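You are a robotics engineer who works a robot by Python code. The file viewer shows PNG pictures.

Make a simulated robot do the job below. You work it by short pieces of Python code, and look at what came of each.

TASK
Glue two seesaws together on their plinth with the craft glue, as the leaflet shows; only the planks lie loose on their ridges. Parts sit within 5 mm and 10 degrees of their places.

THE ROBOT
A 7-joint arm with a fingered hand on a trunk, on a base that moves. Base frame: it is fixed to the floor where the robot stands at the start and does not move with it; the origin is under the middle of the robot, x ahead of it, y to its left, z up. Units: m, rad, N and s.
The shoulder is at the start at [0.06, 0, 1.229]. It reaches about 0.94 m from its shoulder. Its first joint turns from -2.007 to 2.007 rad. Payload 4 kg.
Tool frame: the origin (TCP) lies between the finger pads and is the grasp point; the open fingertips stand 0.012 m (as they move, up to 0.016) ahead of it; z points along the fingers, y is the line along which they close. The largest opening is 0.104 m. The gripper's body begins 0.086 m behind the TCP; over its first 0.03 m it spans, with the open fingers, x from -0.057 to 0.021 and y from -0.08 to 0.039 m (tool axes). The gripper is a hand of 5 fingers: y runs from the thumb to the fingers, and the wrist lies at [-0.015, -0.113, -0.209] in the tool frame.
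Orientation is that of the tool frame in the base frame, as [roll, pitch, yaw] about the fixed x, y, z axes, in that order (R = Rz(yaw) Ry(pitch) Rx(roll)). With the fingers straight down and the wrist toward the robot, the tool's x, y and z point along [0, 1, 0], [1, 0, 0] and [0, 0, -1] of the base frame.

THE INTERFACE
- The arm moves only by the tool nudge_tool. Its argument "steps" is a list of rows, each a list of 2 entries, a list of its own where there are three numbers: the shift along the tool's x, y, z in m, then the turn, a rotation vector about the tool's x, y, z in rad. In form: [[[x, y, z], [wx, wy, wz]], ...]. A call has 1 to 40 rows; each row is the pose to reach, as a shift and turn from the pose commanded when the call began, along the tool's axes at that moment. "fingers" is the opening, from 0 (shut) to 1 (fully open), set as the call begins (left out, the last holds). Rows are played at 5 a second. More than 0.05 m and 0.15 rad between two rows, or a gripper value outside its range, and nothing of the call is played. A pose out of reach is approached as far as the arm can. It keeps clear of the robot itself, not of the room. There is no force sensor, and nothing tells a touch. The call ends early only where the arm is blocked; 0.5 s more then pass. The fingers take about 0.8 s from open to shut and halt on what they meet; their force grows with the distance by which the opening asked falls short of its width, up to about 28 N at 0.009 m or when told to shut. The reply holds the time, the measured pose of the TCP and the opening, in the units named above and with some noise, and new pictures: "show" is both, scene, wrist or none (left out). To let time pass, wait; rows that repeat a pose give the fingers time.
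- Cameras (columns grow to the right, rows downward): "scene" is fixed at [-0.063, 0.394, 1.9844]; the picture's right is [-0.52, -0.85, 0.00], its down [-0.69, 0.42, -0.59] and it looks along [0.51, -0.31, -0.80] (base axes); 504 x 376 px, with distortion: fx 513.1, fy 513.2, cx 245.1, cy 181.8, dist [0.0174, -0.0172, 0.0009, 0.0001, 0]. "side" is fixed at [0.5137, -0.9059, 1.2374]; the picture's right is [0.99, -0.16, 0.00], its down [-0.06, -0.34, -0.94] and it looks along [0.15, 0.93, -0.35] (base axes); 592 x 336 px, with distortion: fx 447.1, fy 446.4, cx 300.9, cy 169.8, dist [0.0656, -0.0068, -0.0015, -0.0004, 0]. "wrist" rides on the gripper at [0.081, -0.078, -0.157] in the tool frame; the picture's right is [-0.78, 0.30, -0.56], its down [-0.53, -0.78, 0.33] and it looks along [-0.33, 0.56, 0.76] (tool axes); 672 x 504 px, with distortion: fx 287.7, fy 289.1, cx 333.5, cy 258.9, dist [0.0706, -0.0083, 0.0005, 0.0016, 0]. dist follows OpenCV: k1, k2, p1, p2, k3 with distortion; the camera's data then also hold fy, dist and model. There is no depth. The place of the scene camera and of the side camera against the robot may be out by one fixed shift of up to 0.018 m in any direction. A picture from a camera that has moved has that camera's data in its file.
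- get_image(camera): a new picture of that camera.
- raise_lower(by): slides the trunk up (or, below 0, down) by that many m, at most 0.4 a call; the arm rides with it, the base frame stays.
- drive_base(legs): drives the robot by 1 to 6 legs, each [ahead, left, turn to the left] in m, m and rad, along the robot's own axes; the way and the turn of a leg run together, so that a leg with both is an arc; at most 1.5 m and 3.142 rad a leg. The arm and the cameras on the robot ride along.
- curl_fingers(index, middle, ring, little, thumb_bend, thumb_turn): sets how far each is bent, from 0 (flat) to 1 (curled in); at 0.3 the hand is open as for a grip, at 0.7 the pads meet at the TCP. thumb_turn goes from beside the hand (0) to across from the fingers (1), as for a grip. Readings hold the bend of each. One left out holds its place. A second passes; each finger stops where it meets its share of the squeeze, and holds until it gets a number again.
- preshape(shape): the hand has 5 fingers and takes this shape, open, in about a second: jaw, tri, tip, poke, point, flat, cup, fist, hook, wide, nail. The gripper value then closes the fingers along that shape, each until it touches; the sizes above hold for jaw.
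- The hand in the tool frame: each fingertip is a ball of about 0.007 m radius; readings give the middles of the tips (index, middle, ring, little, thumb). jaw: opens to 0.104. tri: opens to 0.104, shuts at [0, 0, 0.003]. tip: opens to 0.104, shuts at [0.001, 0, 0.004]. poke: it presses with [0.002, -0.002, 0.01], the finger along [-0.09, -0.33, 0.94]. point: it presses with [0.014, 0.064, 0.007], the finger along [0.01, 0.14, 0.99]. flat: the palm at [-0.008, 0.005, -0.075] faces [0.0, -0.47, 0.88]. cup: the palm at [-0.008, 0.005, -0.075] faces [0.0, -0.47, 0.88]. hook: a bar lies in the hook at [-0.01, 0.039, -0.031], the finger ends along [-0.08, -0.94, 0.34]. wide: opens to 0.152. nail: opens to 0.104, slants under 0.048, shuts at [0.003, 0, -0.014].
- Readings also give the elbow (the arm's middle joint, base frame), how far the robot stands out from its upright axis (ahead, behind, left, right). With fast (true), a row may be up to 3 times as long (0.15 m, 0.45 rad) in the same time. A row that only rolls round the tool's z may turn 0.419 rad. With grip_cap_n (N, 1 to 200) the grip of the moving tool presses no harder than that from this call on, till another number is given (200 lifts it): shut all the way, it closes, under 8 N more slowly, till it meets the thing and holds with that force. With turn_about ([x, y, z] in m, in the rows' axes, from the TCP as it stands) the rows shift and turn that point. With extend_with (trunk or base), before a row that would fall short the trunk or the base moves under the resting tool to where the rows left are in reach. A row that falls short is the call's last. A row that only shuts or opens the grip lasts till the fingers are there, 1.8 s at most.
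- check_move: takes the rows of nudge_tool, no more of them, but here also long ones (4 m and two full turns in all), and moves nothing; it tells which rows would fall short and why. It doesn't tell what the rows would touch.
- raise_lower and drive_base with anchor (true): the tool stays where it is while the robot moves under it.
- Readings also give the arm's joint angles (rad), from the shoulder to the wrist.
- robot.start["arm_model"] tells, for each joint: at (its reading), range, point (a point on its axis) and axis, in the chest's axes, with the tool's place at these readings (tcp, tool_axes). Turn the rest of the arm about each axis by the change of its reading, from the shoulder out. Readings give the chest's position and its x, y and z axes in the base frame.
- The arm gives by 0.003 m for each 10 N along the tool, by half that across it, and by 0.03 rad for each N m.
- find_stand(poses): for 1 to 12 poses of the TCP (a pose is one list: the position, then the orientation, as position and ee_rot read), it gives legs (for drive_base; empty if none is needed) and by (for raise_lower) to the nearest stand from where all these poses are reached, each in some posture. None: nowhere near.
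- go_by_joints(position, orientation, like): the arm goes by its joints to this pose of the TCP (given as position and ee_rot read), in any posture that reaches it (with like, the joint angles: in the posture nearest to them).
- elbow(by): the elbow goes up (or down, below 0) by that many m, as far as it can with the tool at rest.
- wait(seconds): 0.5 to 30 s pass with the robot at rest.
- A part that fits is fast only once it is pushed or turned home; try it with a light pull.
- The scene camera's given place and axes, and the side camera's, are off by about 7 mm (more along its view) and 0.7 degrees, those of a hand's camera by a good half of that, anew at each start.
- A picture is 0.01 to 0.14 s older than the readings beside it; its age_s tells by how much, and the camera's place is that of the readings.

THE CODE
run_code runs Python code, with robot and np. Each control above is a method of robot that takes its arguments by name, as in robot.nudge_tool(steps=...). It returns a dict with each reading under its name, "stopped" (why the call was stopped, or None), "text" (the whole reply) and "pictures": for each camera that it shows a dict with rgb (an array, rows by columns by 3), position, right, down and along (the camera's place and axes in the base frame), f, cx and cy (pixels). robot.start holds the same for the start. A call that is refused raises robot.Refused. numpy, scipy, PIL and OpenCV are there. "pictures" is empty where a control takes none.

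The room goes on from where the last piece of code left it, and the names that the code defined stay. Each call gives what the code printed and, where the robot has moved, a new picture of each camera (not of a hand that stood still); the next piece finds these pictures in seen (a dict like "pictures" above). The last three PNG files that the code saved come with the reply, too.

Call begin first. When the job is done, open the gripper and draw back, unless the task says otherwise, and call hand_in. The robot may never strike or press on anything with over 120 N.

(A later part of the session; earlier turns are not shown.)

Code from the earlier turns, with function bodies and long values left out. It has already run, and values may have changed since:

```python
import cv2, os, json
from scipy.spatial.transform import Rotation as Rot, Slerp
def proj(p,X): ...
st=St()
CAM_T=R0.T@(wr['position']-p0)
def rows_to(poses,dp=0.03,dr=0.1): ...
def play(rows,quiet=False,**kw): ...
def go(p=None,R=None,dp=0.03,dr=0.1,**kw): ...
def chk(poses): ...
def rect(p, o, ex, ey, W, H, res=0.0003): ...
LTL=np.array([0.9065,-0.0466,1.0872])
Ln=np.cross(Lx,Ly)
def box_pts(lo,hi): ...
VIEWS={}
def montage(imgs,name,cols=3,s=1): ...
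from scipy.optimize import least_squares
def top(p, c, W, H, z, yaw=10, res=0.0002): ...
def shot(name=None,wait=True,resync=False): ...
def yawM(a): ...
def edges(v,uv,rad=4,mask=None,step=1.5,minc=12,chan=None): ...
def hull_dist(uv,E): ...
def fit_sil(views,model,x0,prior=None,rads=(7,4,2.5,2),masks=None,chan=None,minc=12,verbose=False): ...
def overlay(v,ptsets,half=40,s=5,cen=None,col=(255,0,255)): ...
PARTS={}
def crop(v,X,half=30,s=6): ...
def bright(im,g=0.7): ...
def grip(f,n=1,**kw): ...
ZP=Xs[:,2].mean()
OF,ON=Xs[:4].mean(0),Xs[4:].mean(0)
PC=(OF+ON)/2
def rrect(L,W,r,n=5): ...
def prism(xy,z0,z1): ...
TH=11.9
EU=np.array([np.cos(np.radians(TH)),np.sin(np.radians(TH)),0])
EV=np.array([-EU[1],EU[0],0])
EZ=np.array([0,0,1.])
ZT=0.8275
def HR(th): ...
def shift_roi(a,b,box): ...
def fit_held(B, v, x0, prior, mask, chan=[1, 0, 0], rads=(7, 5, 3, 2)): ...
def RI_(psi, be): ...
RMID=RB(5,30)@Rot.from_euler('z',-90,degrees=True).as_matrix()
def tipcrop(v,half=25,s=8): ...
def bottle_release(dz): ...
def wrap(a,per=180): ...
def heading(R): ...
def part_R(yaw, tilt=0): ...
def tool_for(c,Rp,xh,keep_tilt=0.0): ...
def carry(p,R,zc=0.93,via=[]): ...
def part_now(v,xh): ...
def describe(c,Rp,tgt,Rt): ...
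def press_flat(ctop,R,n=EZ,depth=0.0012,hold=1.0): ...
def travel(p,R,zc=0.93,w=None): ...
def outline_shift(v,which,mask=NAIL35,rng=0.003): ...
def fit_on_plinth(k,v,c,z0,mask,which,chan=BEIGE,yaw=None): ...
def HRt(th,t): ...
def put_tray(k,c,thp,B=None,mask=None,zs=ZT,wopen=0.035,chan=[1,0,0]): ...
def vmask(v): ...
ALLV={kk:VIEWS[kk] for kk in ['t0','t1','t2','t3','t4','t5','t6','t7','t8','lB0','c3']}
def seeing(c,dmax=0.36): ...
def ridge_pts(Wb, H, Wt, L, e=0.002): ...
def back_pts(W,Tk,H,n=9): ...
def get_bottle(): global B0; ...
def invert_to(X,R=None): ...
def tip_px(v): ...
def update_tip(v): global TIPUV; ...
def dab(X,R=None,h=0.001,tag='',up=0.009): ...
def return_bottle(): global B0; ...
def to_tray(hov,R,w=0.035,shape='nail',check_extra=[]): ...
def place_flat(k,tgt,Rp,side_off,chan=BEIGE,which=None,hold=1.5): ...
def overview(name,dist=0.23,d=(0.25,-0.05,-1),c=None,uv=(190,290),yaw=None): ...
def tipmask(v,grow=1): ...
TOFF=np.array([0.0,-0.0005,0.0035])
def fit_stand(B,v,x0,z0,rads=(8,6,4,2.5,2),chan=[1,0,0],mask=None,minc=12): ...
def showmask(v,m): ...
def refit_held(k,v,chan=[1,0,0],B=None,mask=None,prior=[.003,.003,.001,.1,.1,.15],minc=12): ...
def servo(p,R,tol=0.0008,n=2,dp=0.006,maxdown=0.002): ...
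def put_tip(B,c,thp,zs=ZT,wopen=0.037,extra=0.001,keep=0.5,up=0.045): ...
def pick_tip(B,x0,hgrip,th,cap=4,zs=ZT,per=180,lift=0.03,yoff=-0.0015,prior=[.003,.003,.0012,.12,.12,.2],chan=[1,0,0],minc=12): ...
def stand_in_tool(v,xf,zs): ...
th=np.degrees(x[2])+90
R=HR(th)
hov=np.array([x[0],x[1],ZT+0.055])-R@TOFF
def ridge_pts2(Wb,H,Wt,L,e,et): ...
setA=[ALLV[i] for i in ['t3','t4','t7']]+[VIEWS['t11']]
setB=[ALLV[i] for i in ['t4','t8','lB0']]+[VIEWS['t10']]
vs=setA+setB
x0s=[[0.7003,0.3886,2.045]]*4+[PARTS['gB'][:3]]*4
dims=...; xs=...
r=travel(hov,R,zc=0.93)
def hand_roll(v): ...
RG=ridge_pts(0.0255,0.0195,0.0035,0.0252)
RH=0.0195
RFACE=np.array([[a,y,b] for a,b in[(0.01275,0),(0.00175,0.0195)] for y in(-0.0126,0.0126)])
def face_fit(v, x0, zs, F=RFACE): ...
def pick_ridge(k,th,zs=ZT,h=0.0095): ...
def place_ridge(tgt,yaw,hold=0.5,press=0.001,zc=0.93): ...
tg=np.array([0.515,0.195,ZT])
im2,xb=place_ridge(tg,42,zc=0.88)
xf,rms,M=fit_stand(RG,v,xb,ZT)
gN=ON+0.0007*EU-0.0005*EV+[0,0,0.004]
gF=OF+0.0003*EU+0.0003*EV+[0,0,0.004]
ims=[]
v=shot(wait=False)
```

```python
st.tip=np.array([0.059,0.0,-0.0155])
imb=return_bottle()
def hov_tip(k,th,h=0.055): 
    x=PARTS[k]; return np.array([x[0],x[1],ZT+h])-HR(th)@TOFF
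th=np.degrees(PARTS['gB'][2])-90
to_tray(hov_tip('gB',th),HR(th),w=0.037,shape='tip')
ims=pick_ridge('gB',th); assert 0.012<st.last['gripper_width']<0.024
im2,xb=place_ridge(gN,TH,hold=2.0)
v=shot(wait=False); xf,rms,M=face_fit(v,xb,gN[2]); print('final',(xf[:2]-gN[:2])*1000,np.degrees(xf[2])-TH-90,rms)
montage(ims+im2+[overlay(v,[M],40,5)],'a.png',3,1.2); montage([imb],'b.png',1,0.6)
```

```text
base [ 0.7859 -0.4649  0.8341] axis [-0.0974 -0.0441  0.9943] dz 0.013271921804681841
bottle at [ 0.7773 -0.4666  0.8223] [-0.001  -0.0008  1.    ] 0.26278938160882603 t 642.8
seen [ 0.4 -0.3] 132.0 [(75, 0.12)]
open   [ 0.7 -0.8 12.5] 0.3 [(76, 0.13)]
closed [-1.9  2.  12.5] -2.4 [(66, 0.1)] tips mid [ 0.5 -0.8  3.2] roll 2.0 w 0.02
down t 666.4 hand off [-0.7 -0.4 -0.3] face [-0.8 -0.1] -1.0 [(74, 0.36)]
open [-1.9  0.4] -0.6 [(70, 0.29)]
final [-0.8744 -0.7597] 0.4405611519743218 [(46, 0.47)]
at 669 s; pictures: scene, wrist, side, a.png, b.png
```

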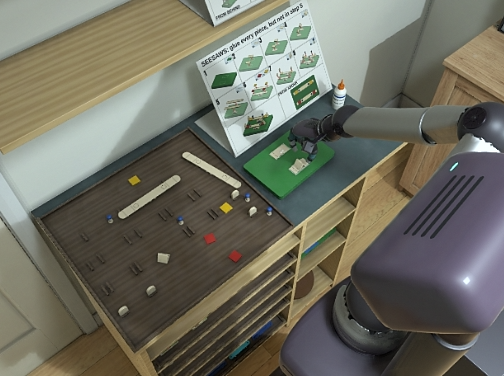

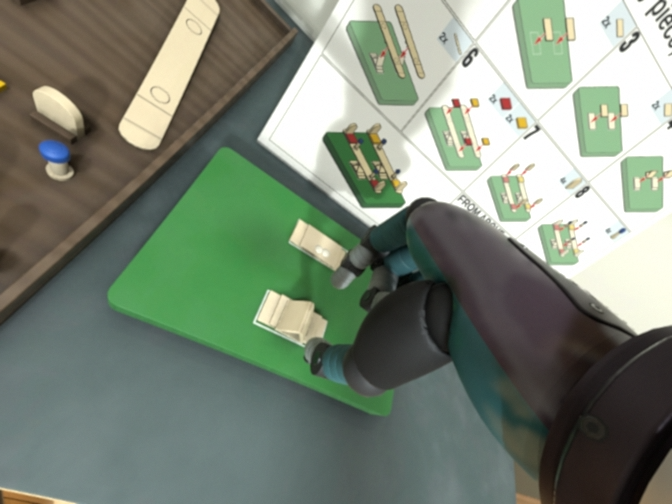

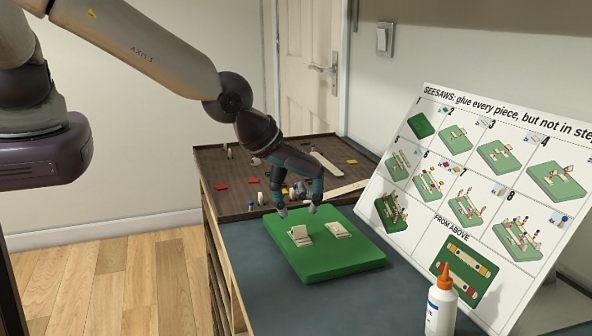

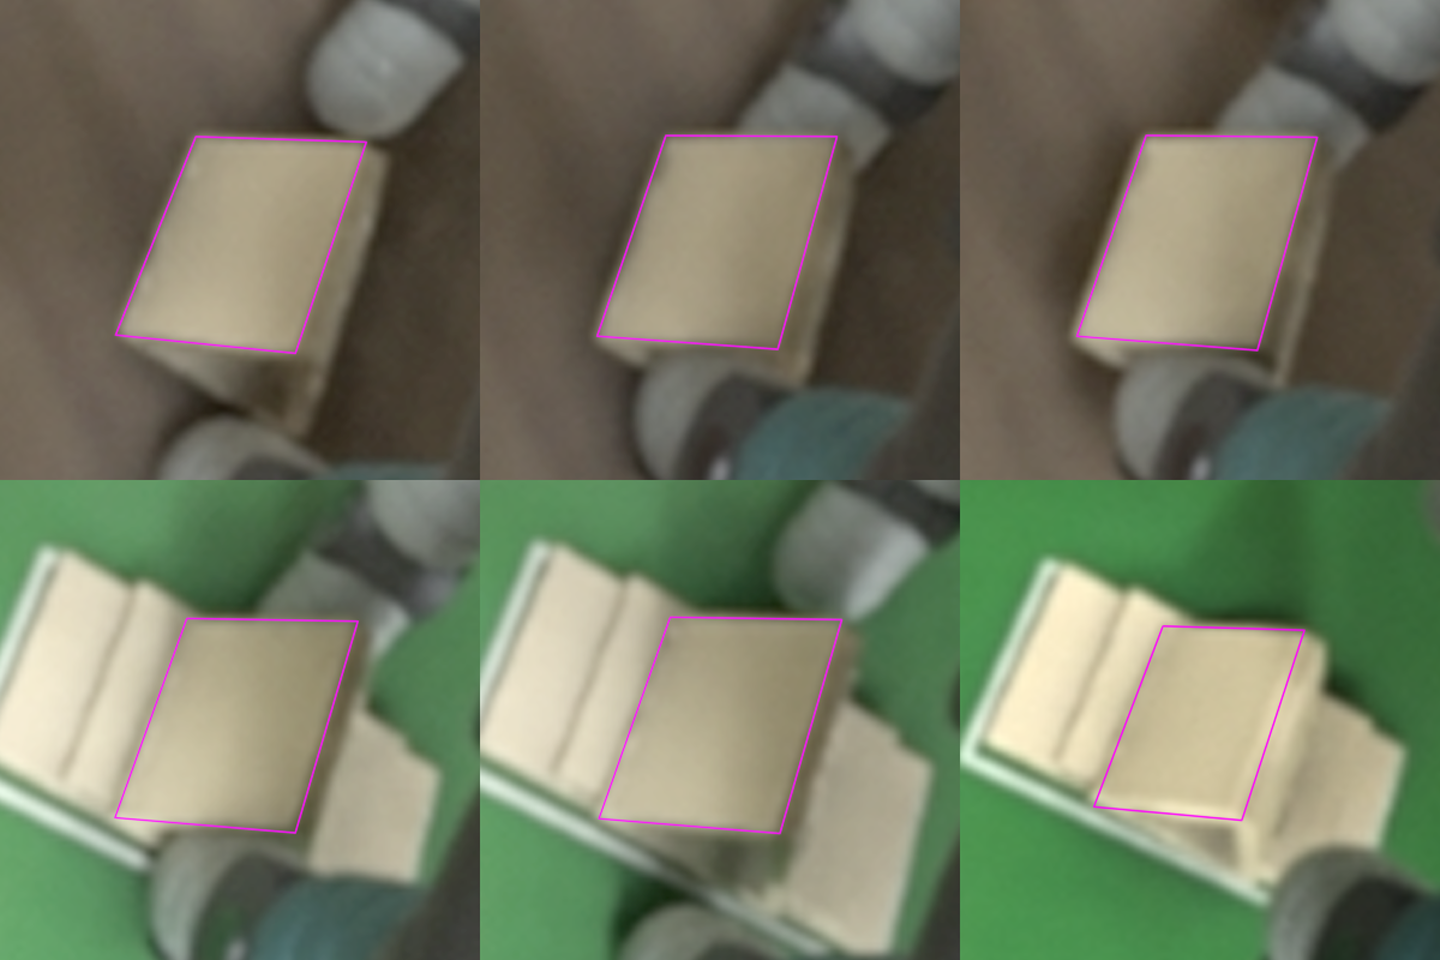

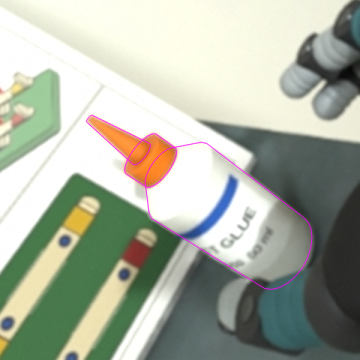

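```python
th=np.degrees(PARTS['gA'][2])-90
r=travel(hov_tip('gA',th),HR(th),zc=0.92); assert st.ok
ims=pick_ridge('gA',th); assert 0.012<st.last['gripper_width']<0.024
im2,xb=place_ridge(gF,TH,hold=2.0,zc=0.94); print(st.last['joint angles'],st.last['elbow'])
v=overview('s4'); v['mask']=tipmask(v)
montage(ims+im2,'a.png',3,1.0)
montage([top(v,PC,0.10,0.13,ZP+0.004,TH,0.00015)[0],top(v,PC,0.10,0.13,ZP+0.004+RH,TH,0.00015)[0]],'b.png',2)
```

```text
seen [ 1.2 -0.2] 136.3 [(75, 0.1)]
open   [ 0.6 -0.3 12.6] -0.2 [(76, 0.1)]
closed [-2.1  0.6 12.6] -2.4 [(63, 0.07)] tips mid [-0.  -1.6  3.4] roll 2.5 w 0.0187
down t 689.3 hand off [ 1.5 -0.5 -0.9] face [ 1.5 -0.1] -0.2 [(64, 0.29)]
open [-0.1  0.6] -0.3 [(70, 0.32)]
[1.208, 1.035, 0.908, 1.567, -0.894, 0.368, -0.044] [0.3043, -0.2742, 1.2952]
at 694 s; pictures: scene, wrist, side, a.png, b.png
```

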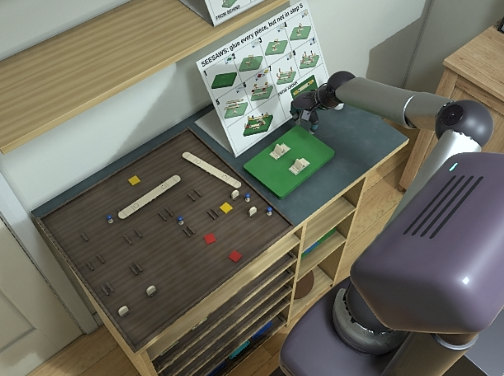

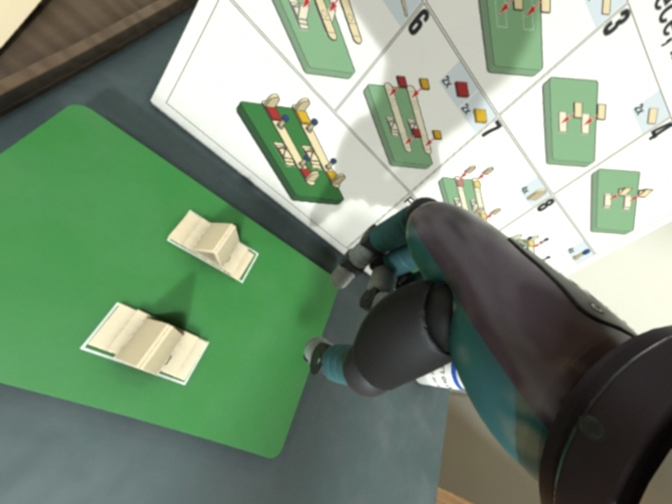

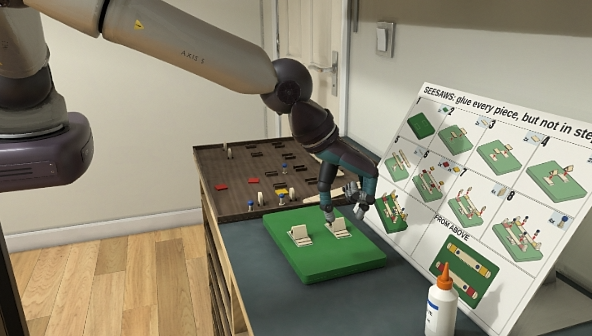

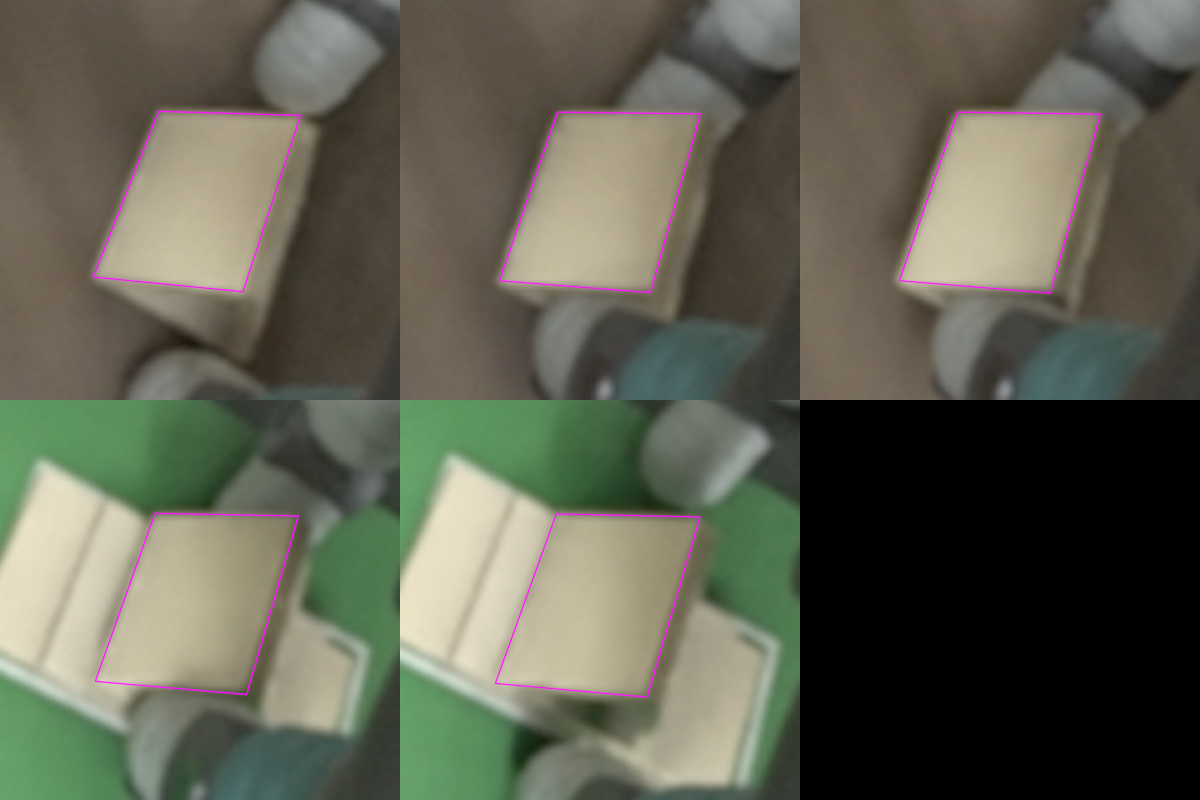

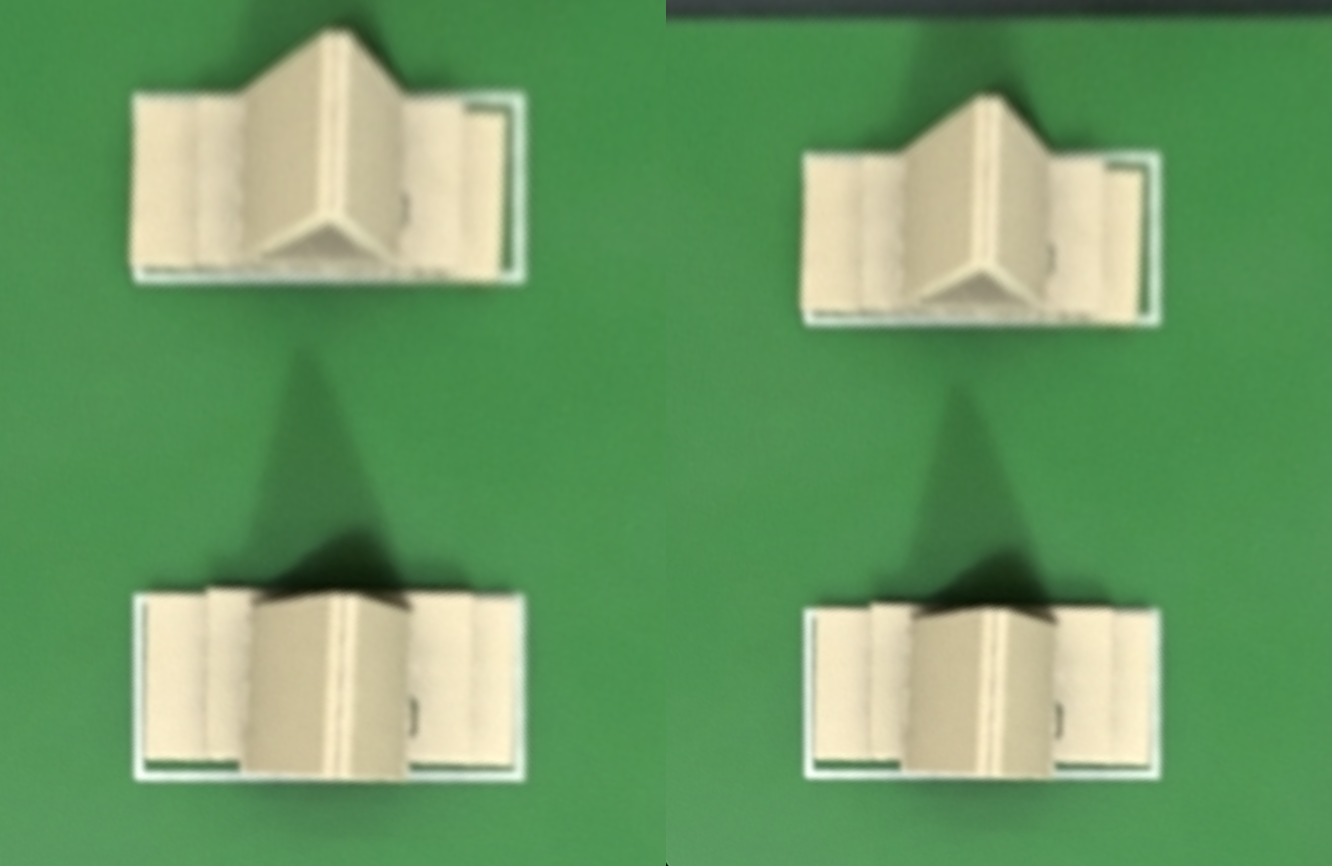

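```python
RTN=ON+0.0005*EV-0.0005*EU+[0,0,0.004]; RTF=OF+0.0012*EV+0.0003*EU+[0,0,0.004]
robot.wait(seconds=30); robot.wait(seconds=20)
ims=[]
for nm,c in (('near',RTN),('far',RTF)):
    R=HR(TH-1); pgr=c+[0,0,0.015]-R@np.array([0,-0.0008,0.0035])
    travel(pgr+[0,0,0.03],R,zc=0.905); v=shot(resync=True)
    v0=servo(pgr,R); xa,rms,Ma=face_fit(v0,[c[0],c[1],np.radians(TH+89)],c[2])
    grip(0,n=4,grip_cap_n=1); r=grip(0,n=3); v1=shot(); w1=r['gripper_width']
    r=go(st.p+[0,0,0.0035],dp=0.001,quiet=True); v2=shot(); xb,rms,Mb=face_fit(v2,xa,c[2])
    print(nm,'w',w1,r['gripper_width'],'hand rose',(v2['p']-v1['p'])[2]*1000,'ridge shift in picture px',shift_roi(v1,v2,(300,293,325,318)),'plinth',shift_roi(v1,v2,(272,280,297,310)),(xb-xa)*1000)
    ims+=[crop(v1,v1['p'],45,4),overlay(v2,[Ma],45,4,cen=proj(v2,v2['p'])[0])]
    grip(0.037/0.104,grip_cap_n=4); go(st.p+[0,0,0.03],dp=0.008,quiet=True)
montage(ims,'a.png',4,1.2)
```

```text
near w 0.0255 0.0255 hand rose 4.441721887219141 ridge shift in picture px [-3.25  2.18] plinth [-3.    2.02] [  0.3358  -1.3669 -12.5655]
far w 0.0212 0.0209 hand rose 3.469699291571926 ridge shift in picture px [-3.27  0.72] plinth [-3.18  0.62] [ 0.9239  0.1281 -3.0732]
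at 768 s; pictures: scene, wrist, side, a.png
```

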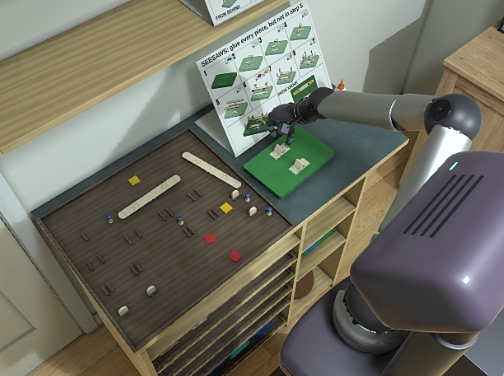

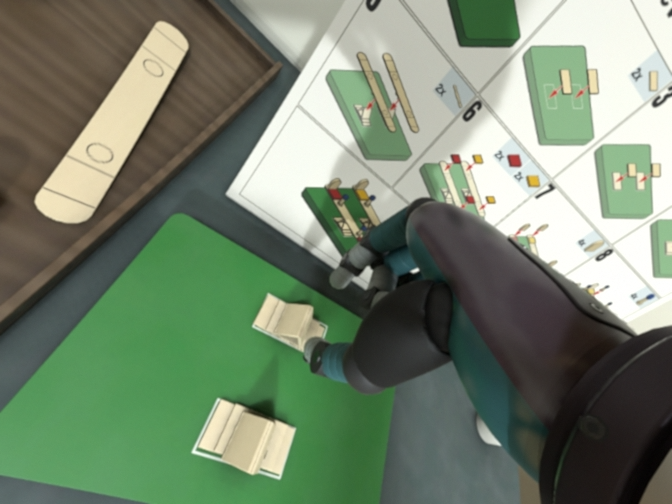

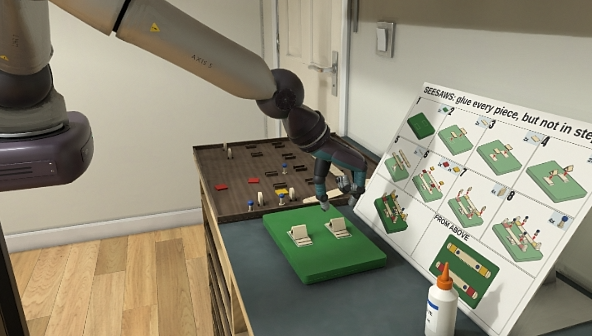

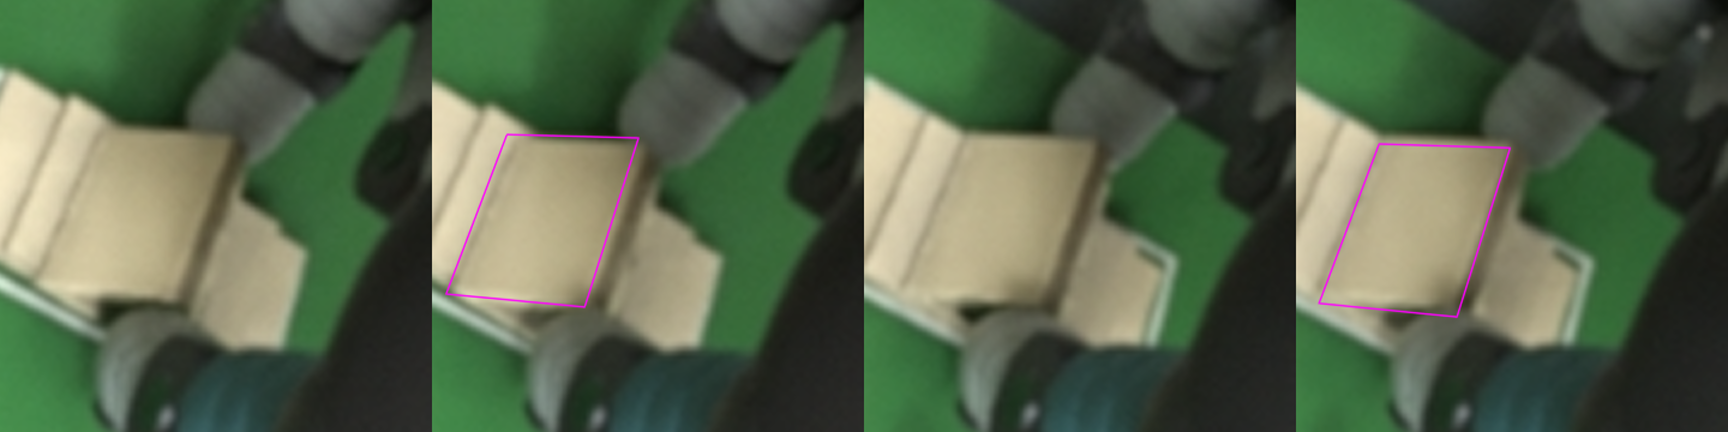

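```python
c=RTN; R=HR(TH-1); pgr=c+[0,0,0.0145]-R@np.array([0,-0.0008,0.0035])
travel(pgr+[0,0,0.03],R,zc=0.905); v=shot(resync=True); v0=servo(pgr,R)
grip(0,n=6,grip_cap_n=1.5); r=grip(0,n=6); v1=shot(); w1=r['gripper_width']; print(v1['tips'][[0,4]])
r=go(st.p+[0,0,0.0035],dp=0.001,quiet=True); v2=shot()
print('w',w1,r['gripper_width'],'hand rose',(v2['p']-v1['p'])[2]*1000,'ridge px',shift_roi(v1,v2,(300,293,325,318)),'plinth',shift_roi(v1,v2,(272,280,297,310)))
grip(0.037/0.104,grip_cap_n=4); go(st.p+[0,0,0.04],dp=0.008,quiet=True)
def side_view_pose(T_,el=12,az=None,dist=0.13,be=22,psi=None):
    az=TH if az is None else az
    R=RI_((az-18) if psi is None else psi,be)
    d=np.array([np.cos(np.radians(az))*np.cos(np.radians(el)),np.sin(np.radians(az))*np.cos(np.radians(el)),-np.sin(np.radians(el))])
    return np.array(T_)-dist*d-R@CAM_T,R
pp,RR=side_view_pose(RTN+[0,0,0.015],el=14,dist=0.14,be=12)
W=pp+box_pts([-0.058,-0.068,-0.129],[0.024,0.065,0.011])@RR.T; print(pp,W[:,2].min(),'cam',pp+RR@CAM_T,'clearL',(-(W-LTL)@Ln).min())
print(chk([(np.array([0.63,-0.23,1.0]),RMID),(pp+[0,0,0.06],RR),(pp,RR)]))
```

```text
[[-0.0002  0.0158  0.0044]
 [ 0.0003 -0.0219  0.0037]]
w 0.0228 0.0227 hand rose 2.6126409656065386 ridge px [-2.8   0.47] plinth [-2.81  0.39]
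[ 0.6772 -0.1807  0.9401] 0.914357014603517 cam [ 0.4994 -0.2412  0.8954] clearL 0.11137825946614342
every row is in reach
fingertips at the last pose, as now bent (base frame): [[0.685, -0.154, 0.938], [0.633, -0.178, 0.958], [0.628, -0.181, 0.975], [0.625, -0.181, 0.987], [0.679, -0.205, 0.939]]
at 781 s; pictures: scene, wrist, side
```

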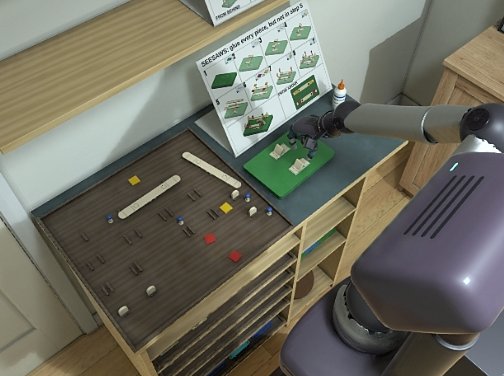

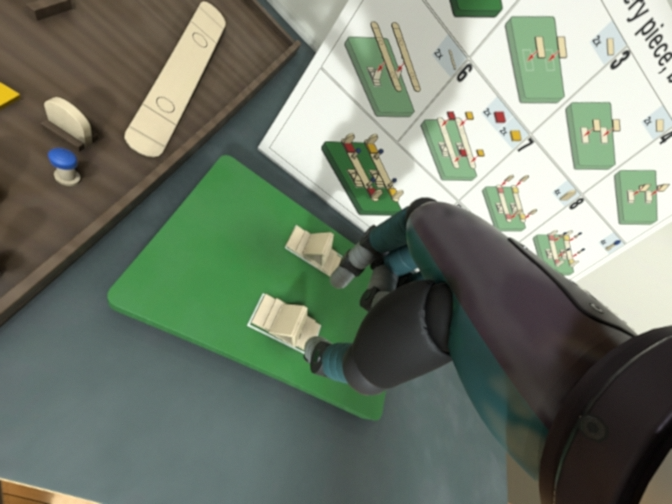

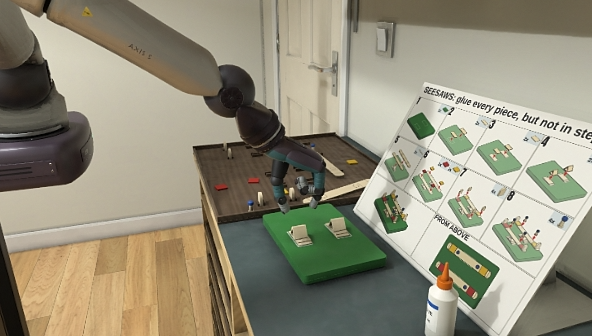

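```python
def side_look(T_,name,el=10,dist=0.14,be=12,az=None,psi=None):
    pp,RR=side_view_pose(T_,el=el,dist=dist,be=be,az=az,psi=psi)
    inv=st.R[2,0]<-0.7
    a=st.p.copy(); a[2]=max(a[2],0.97)
    path=([] if inv else [(a,st.R),(np.array([0.63,-0.23,1.02]),RMID),(pp+[0,0,0.06],RR)])+[(pp,RR)]
    c=chk(path); assert c.startswith('every'),c
    r=play(rows_to(path,0.03,0.12),quiet=True); assert st.ok
    v=shot(name,resync=True); v['mask']=tipmask(v); return v
def elev(v,c,W=0.24,H=0.09,res=0.00015,du=0):
    o=np.array([c[0],c[1],ZP])+du*EU+EV*W/2+EZ*(H-0.015)
    return rect(v,o,-EV,-EZ,W,H,res)
v=side_look(RTN+[0,0,0.015],'e1')
a=elev(v,ON,0.08,0.05,0.0001,du=-0.0131); b=elev(v,OF,0.08,0.05,0.0001,du=-0.0123)
for im in (a,b):
    cv2.line(im,(400,0),(400,499),(255,0,255),1)
    for z in (0,4,23.5): cv2.line(im,(0,int(350-z*10)),(60,int(350-z*10)),(255,0,255),1); cv2.line(im,(300,int(350-z*10)),(360,int(350-z*10)),(255,0,255),1)
montage([a,b],'a.png',2)
```

```text
at 787 s; pictures: scene, wrist, side, a.png
```

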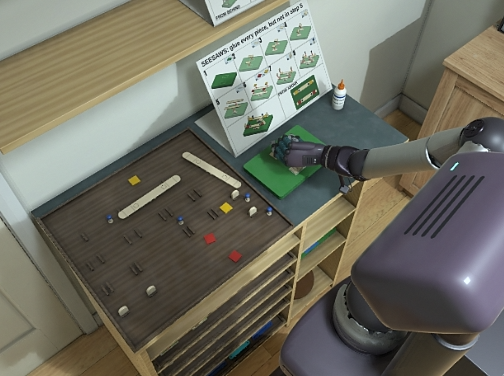

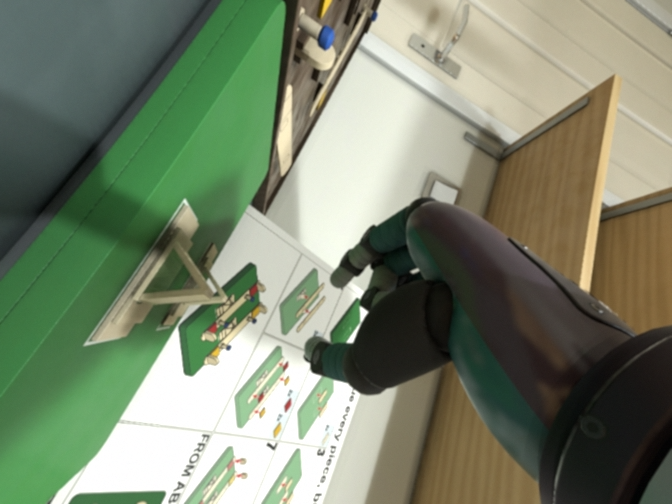

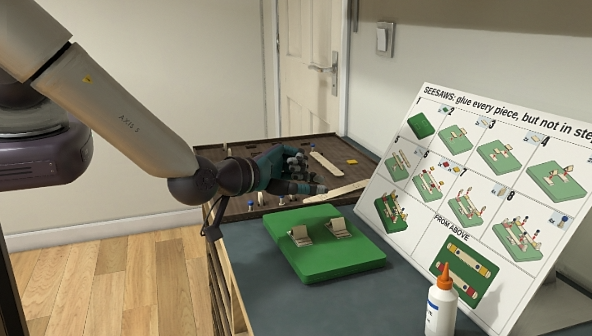

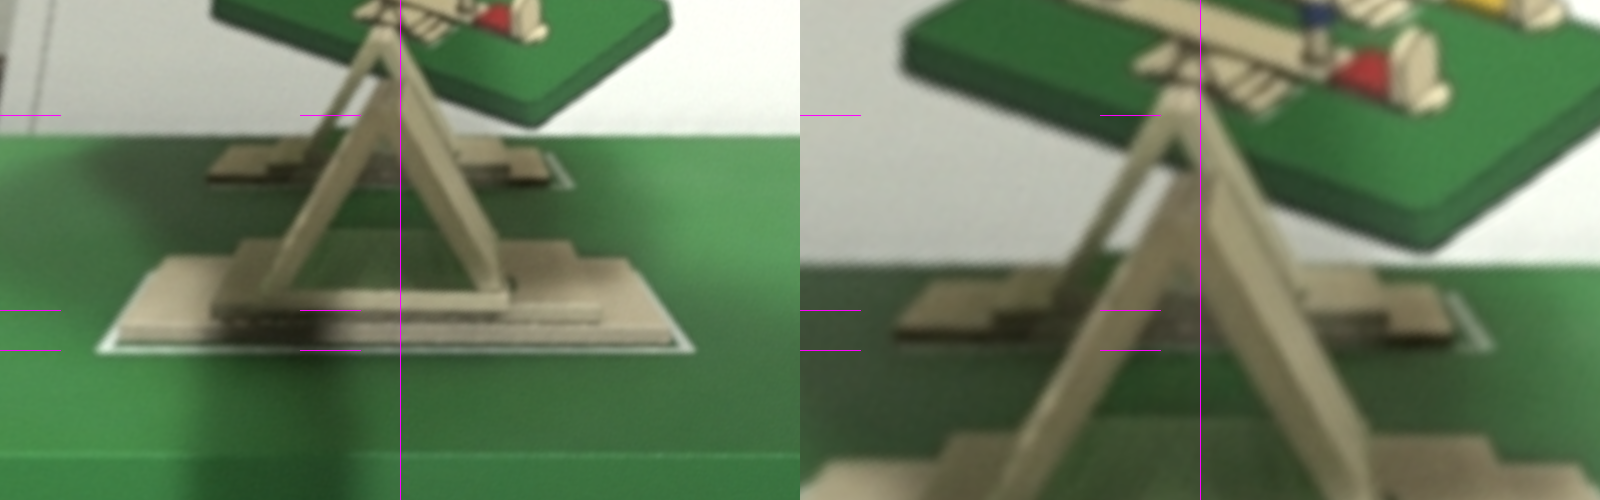

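```python
ZR=ZP+0.0247
RTN=ON+0.0012*EV-0.0005*EU; RTF=OF+0.0016*EV+0.0002*EU; RTN[2]=RTF[2]=ZR
def upright(p=np.array([0.62,-0.15,0.98]),th=TH):
    a=st.p.copy(); a[2]=max(a[2],0.97)
    path=[(a,st.R),(np.array([0.63,-0.22,1.02]),RMID),(p,HR(th))]
    c=chk(path); assert c.startswith('every'),c
    return play(rows_to(path,0.035,0.13),quiet=True)
upright(); st.last=robot.preshape(shape='tri')
PLK=prism(rrect(0.2,0.025,0.0124,9),0,0.003)
def trimask(v):
    m=tipmask(v); q=tuple(int(a) for a in np.round(proj(v,v['p']+v['R']@v['tips'][1])[0])); cv2.line(m,q,(q[0]+25,q[1]-30),1,28); return m
def plank_pts(x): return PLK@(yawM(x[3])@Rot.from_euler('yx',[-x[4],x[5]]).as_matrix()).T+x[:3]
x=PARTS['pA']; th=np.degrees(x[3])-90
r=travel(np.array([x[0],x[1],0.885])-HR(th)@TOFF,HR(th),zc=0.94,w=0.04); v=shot('t12',resync=True); v['mask']=trimask(v); print(r['joint angles'])
vs=[VIEWS[i] for i in ['t1','t2','t5','t7','t12']]
xA,rms=fit_sil(vs,plank_pts,[x[0],x[1],0.8338,x[3],0,0],prior=[.005,.005,.005,.1,.05,.01],masks=[vmask(a) for a in vs],rads=(5,3,2)); print(xA[:3],np.degrees(xA[3:]),rms)
x1,rms=fit_sil([v],plank_pts,xA,prior=[.005,.005,.0003,.1,.003,.003],masks=v['mask'],rads=(4,3,2)); print(x1[:3],np.degrees(x1[3:]),rms)
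montage([overlay(showmask(v,v['mask']),[plank_pts(x1)],140,4,cen=proj(v,x1[:3])[0]-[20,20])],'a.png',1)
```

```text
[0.143, 0.965, 0.459, 1.389, -1.215, 0.394, 1.047]
[0.7691 0.1869 0.8344] [100.0602   0.0293   1.1375] [(346, 0.33), (227, 0.49), (258, 0.28), (324, 0.68), (253, 0.27)]
[0.7691 0.1865 0.8342] [100.0489   0.0069   1.1714] [(250, 0.16)]
at 799 s; pictures: scene, wrist, side, a.png
```

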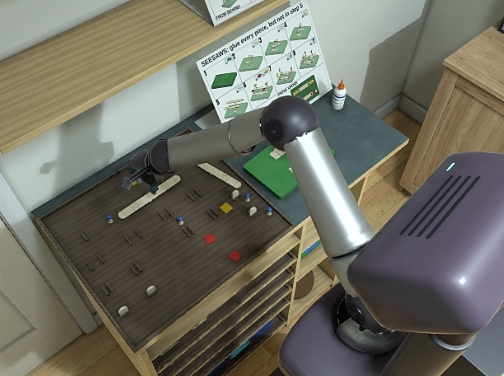

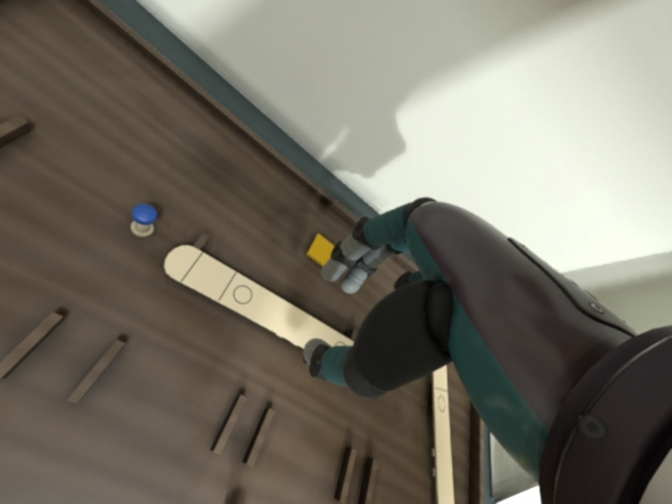

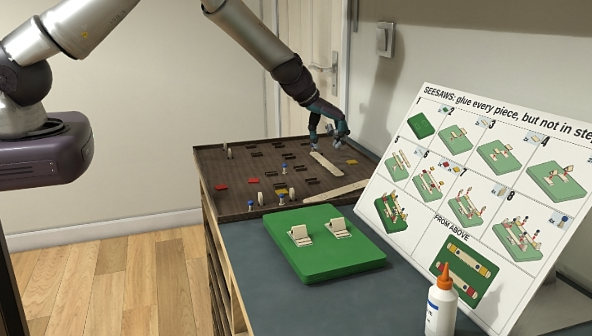

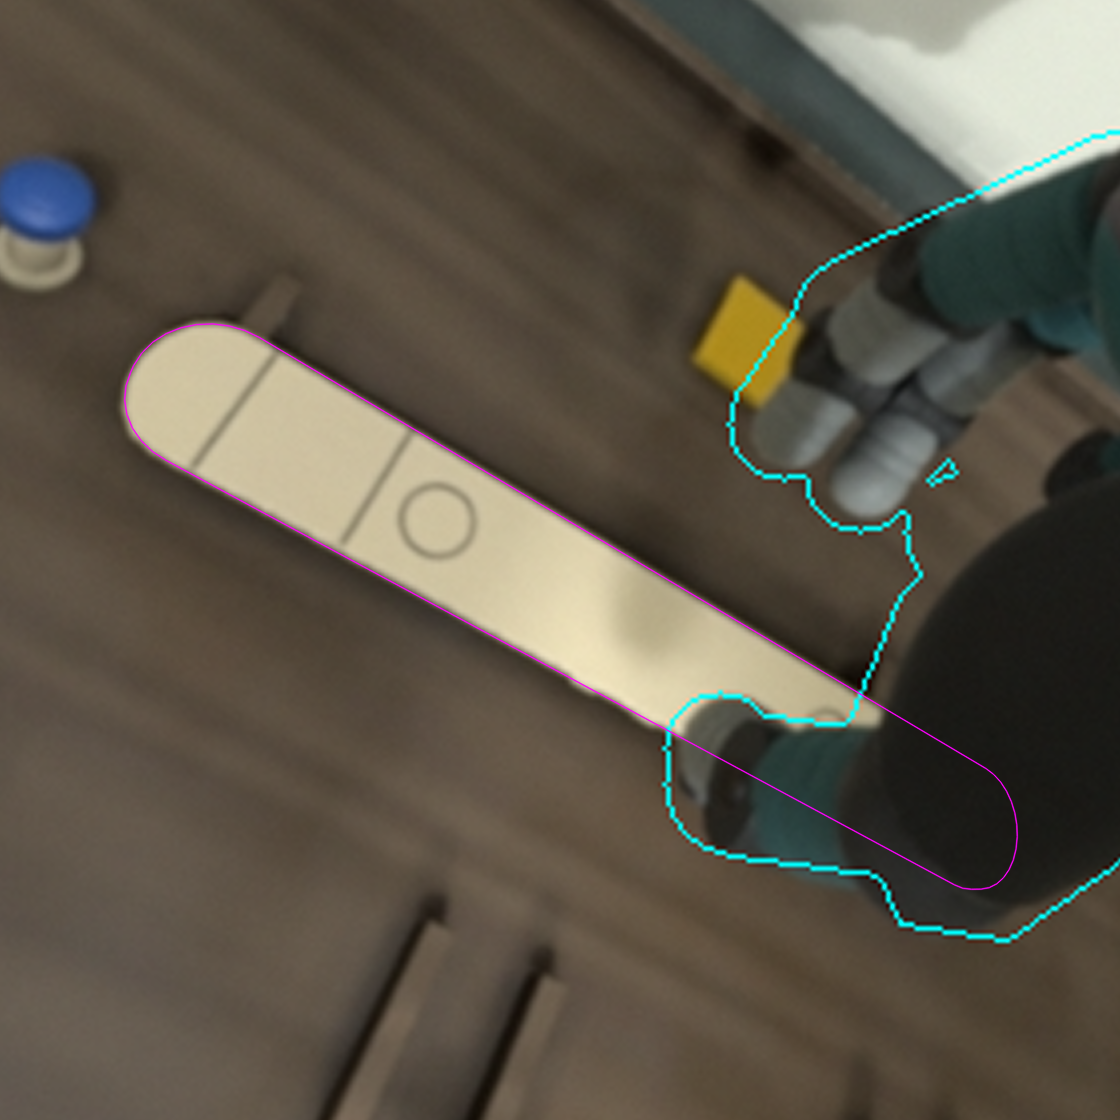

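```python
ims=[]
for kk in ['t12','t7','t1','t2']:
    im=top(VIEWS[kk],xA[:2],0.22,0.04,0.8371,np.degrees(xA[3])-90,0.000125)[0]
    for s_ in range(-100,101,10): cv2.line(im,(int(880-s_*8),0),(int(880-s_*8),25 if s_%50 else 50),(255,0,255),1)
    ims.append(im)
montage(ims,'a.png',1)
R=HR(np.degrees(x1[3])-90); pgr=np.array([x1[0],x1[1],0.8362])-R@np.array([0,-0.001,0.0035])
go(pgr+[0,0,0.015],R,dp=0.012,quiet=True); v=shot(resync=True); v0=servo(pgr,R,maxdown=0.0015); print((v0['p']-pgr)*1000)
r=grip(0,grip_cap_n=4); r=grip(0); v1=shot(); print(r['gripper_width'],v1['tips'][[0,1,4]])
xs_,rms=fit_sil([v1],plank_pts,x1,prior=[.005,.005,.0003,.1,.01,.01],masks=trimask(v1),rads=(6,4,3,2)); print(xs_[:3],np.degrees(xs_[3:]),rms)
c0=v1['R'].T@(xs_[:3]-v1['p'])
r=go(st.p+[0,0,0.04],dp=0.007); v2=shot(resync=True)
xh,rms,M=fit_held(PLK,v2,[*c0,0,0,0],[.001,.002,.001,.1,.1,.1],trimask(v2)); print(c0*1000,xh[:3]*1000,np.degrees(xh[3:]),rms); st.xh=xh
montage([overlay(a,[b],130,3,cen=proj(a,a['p'])[0]-[50,20]) for a,b in((v1,plank_pts(xs_)),(v2,M))],'b.png',2)
```

```text
[-0.1657  0.1207  1.0008]
0.0203 [[ 0.0075  0.014   0.0036]
 [-0.0095  0.0173  0.004 ]
 [ 0.0001 -0.0201  0.0032]]
[0.7688 0.187  0.8342] [101.6172  -0.833    1.5671] [(245, 0.13)]
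t 807.1 pos [0.7718 0.1862 0.8794] err mm [ 2.4 -0.5  1.2] rot 0.0046 w 0.0001
[ 0.4117 -1.0626  6.9932] [ 0.6877 -4.5021  7.0644] [47.7938 -2.3762 -2.9785] [(103, 0.13)]
at 808 s; pictures: scene, wrist, side, a.png, b.png
```

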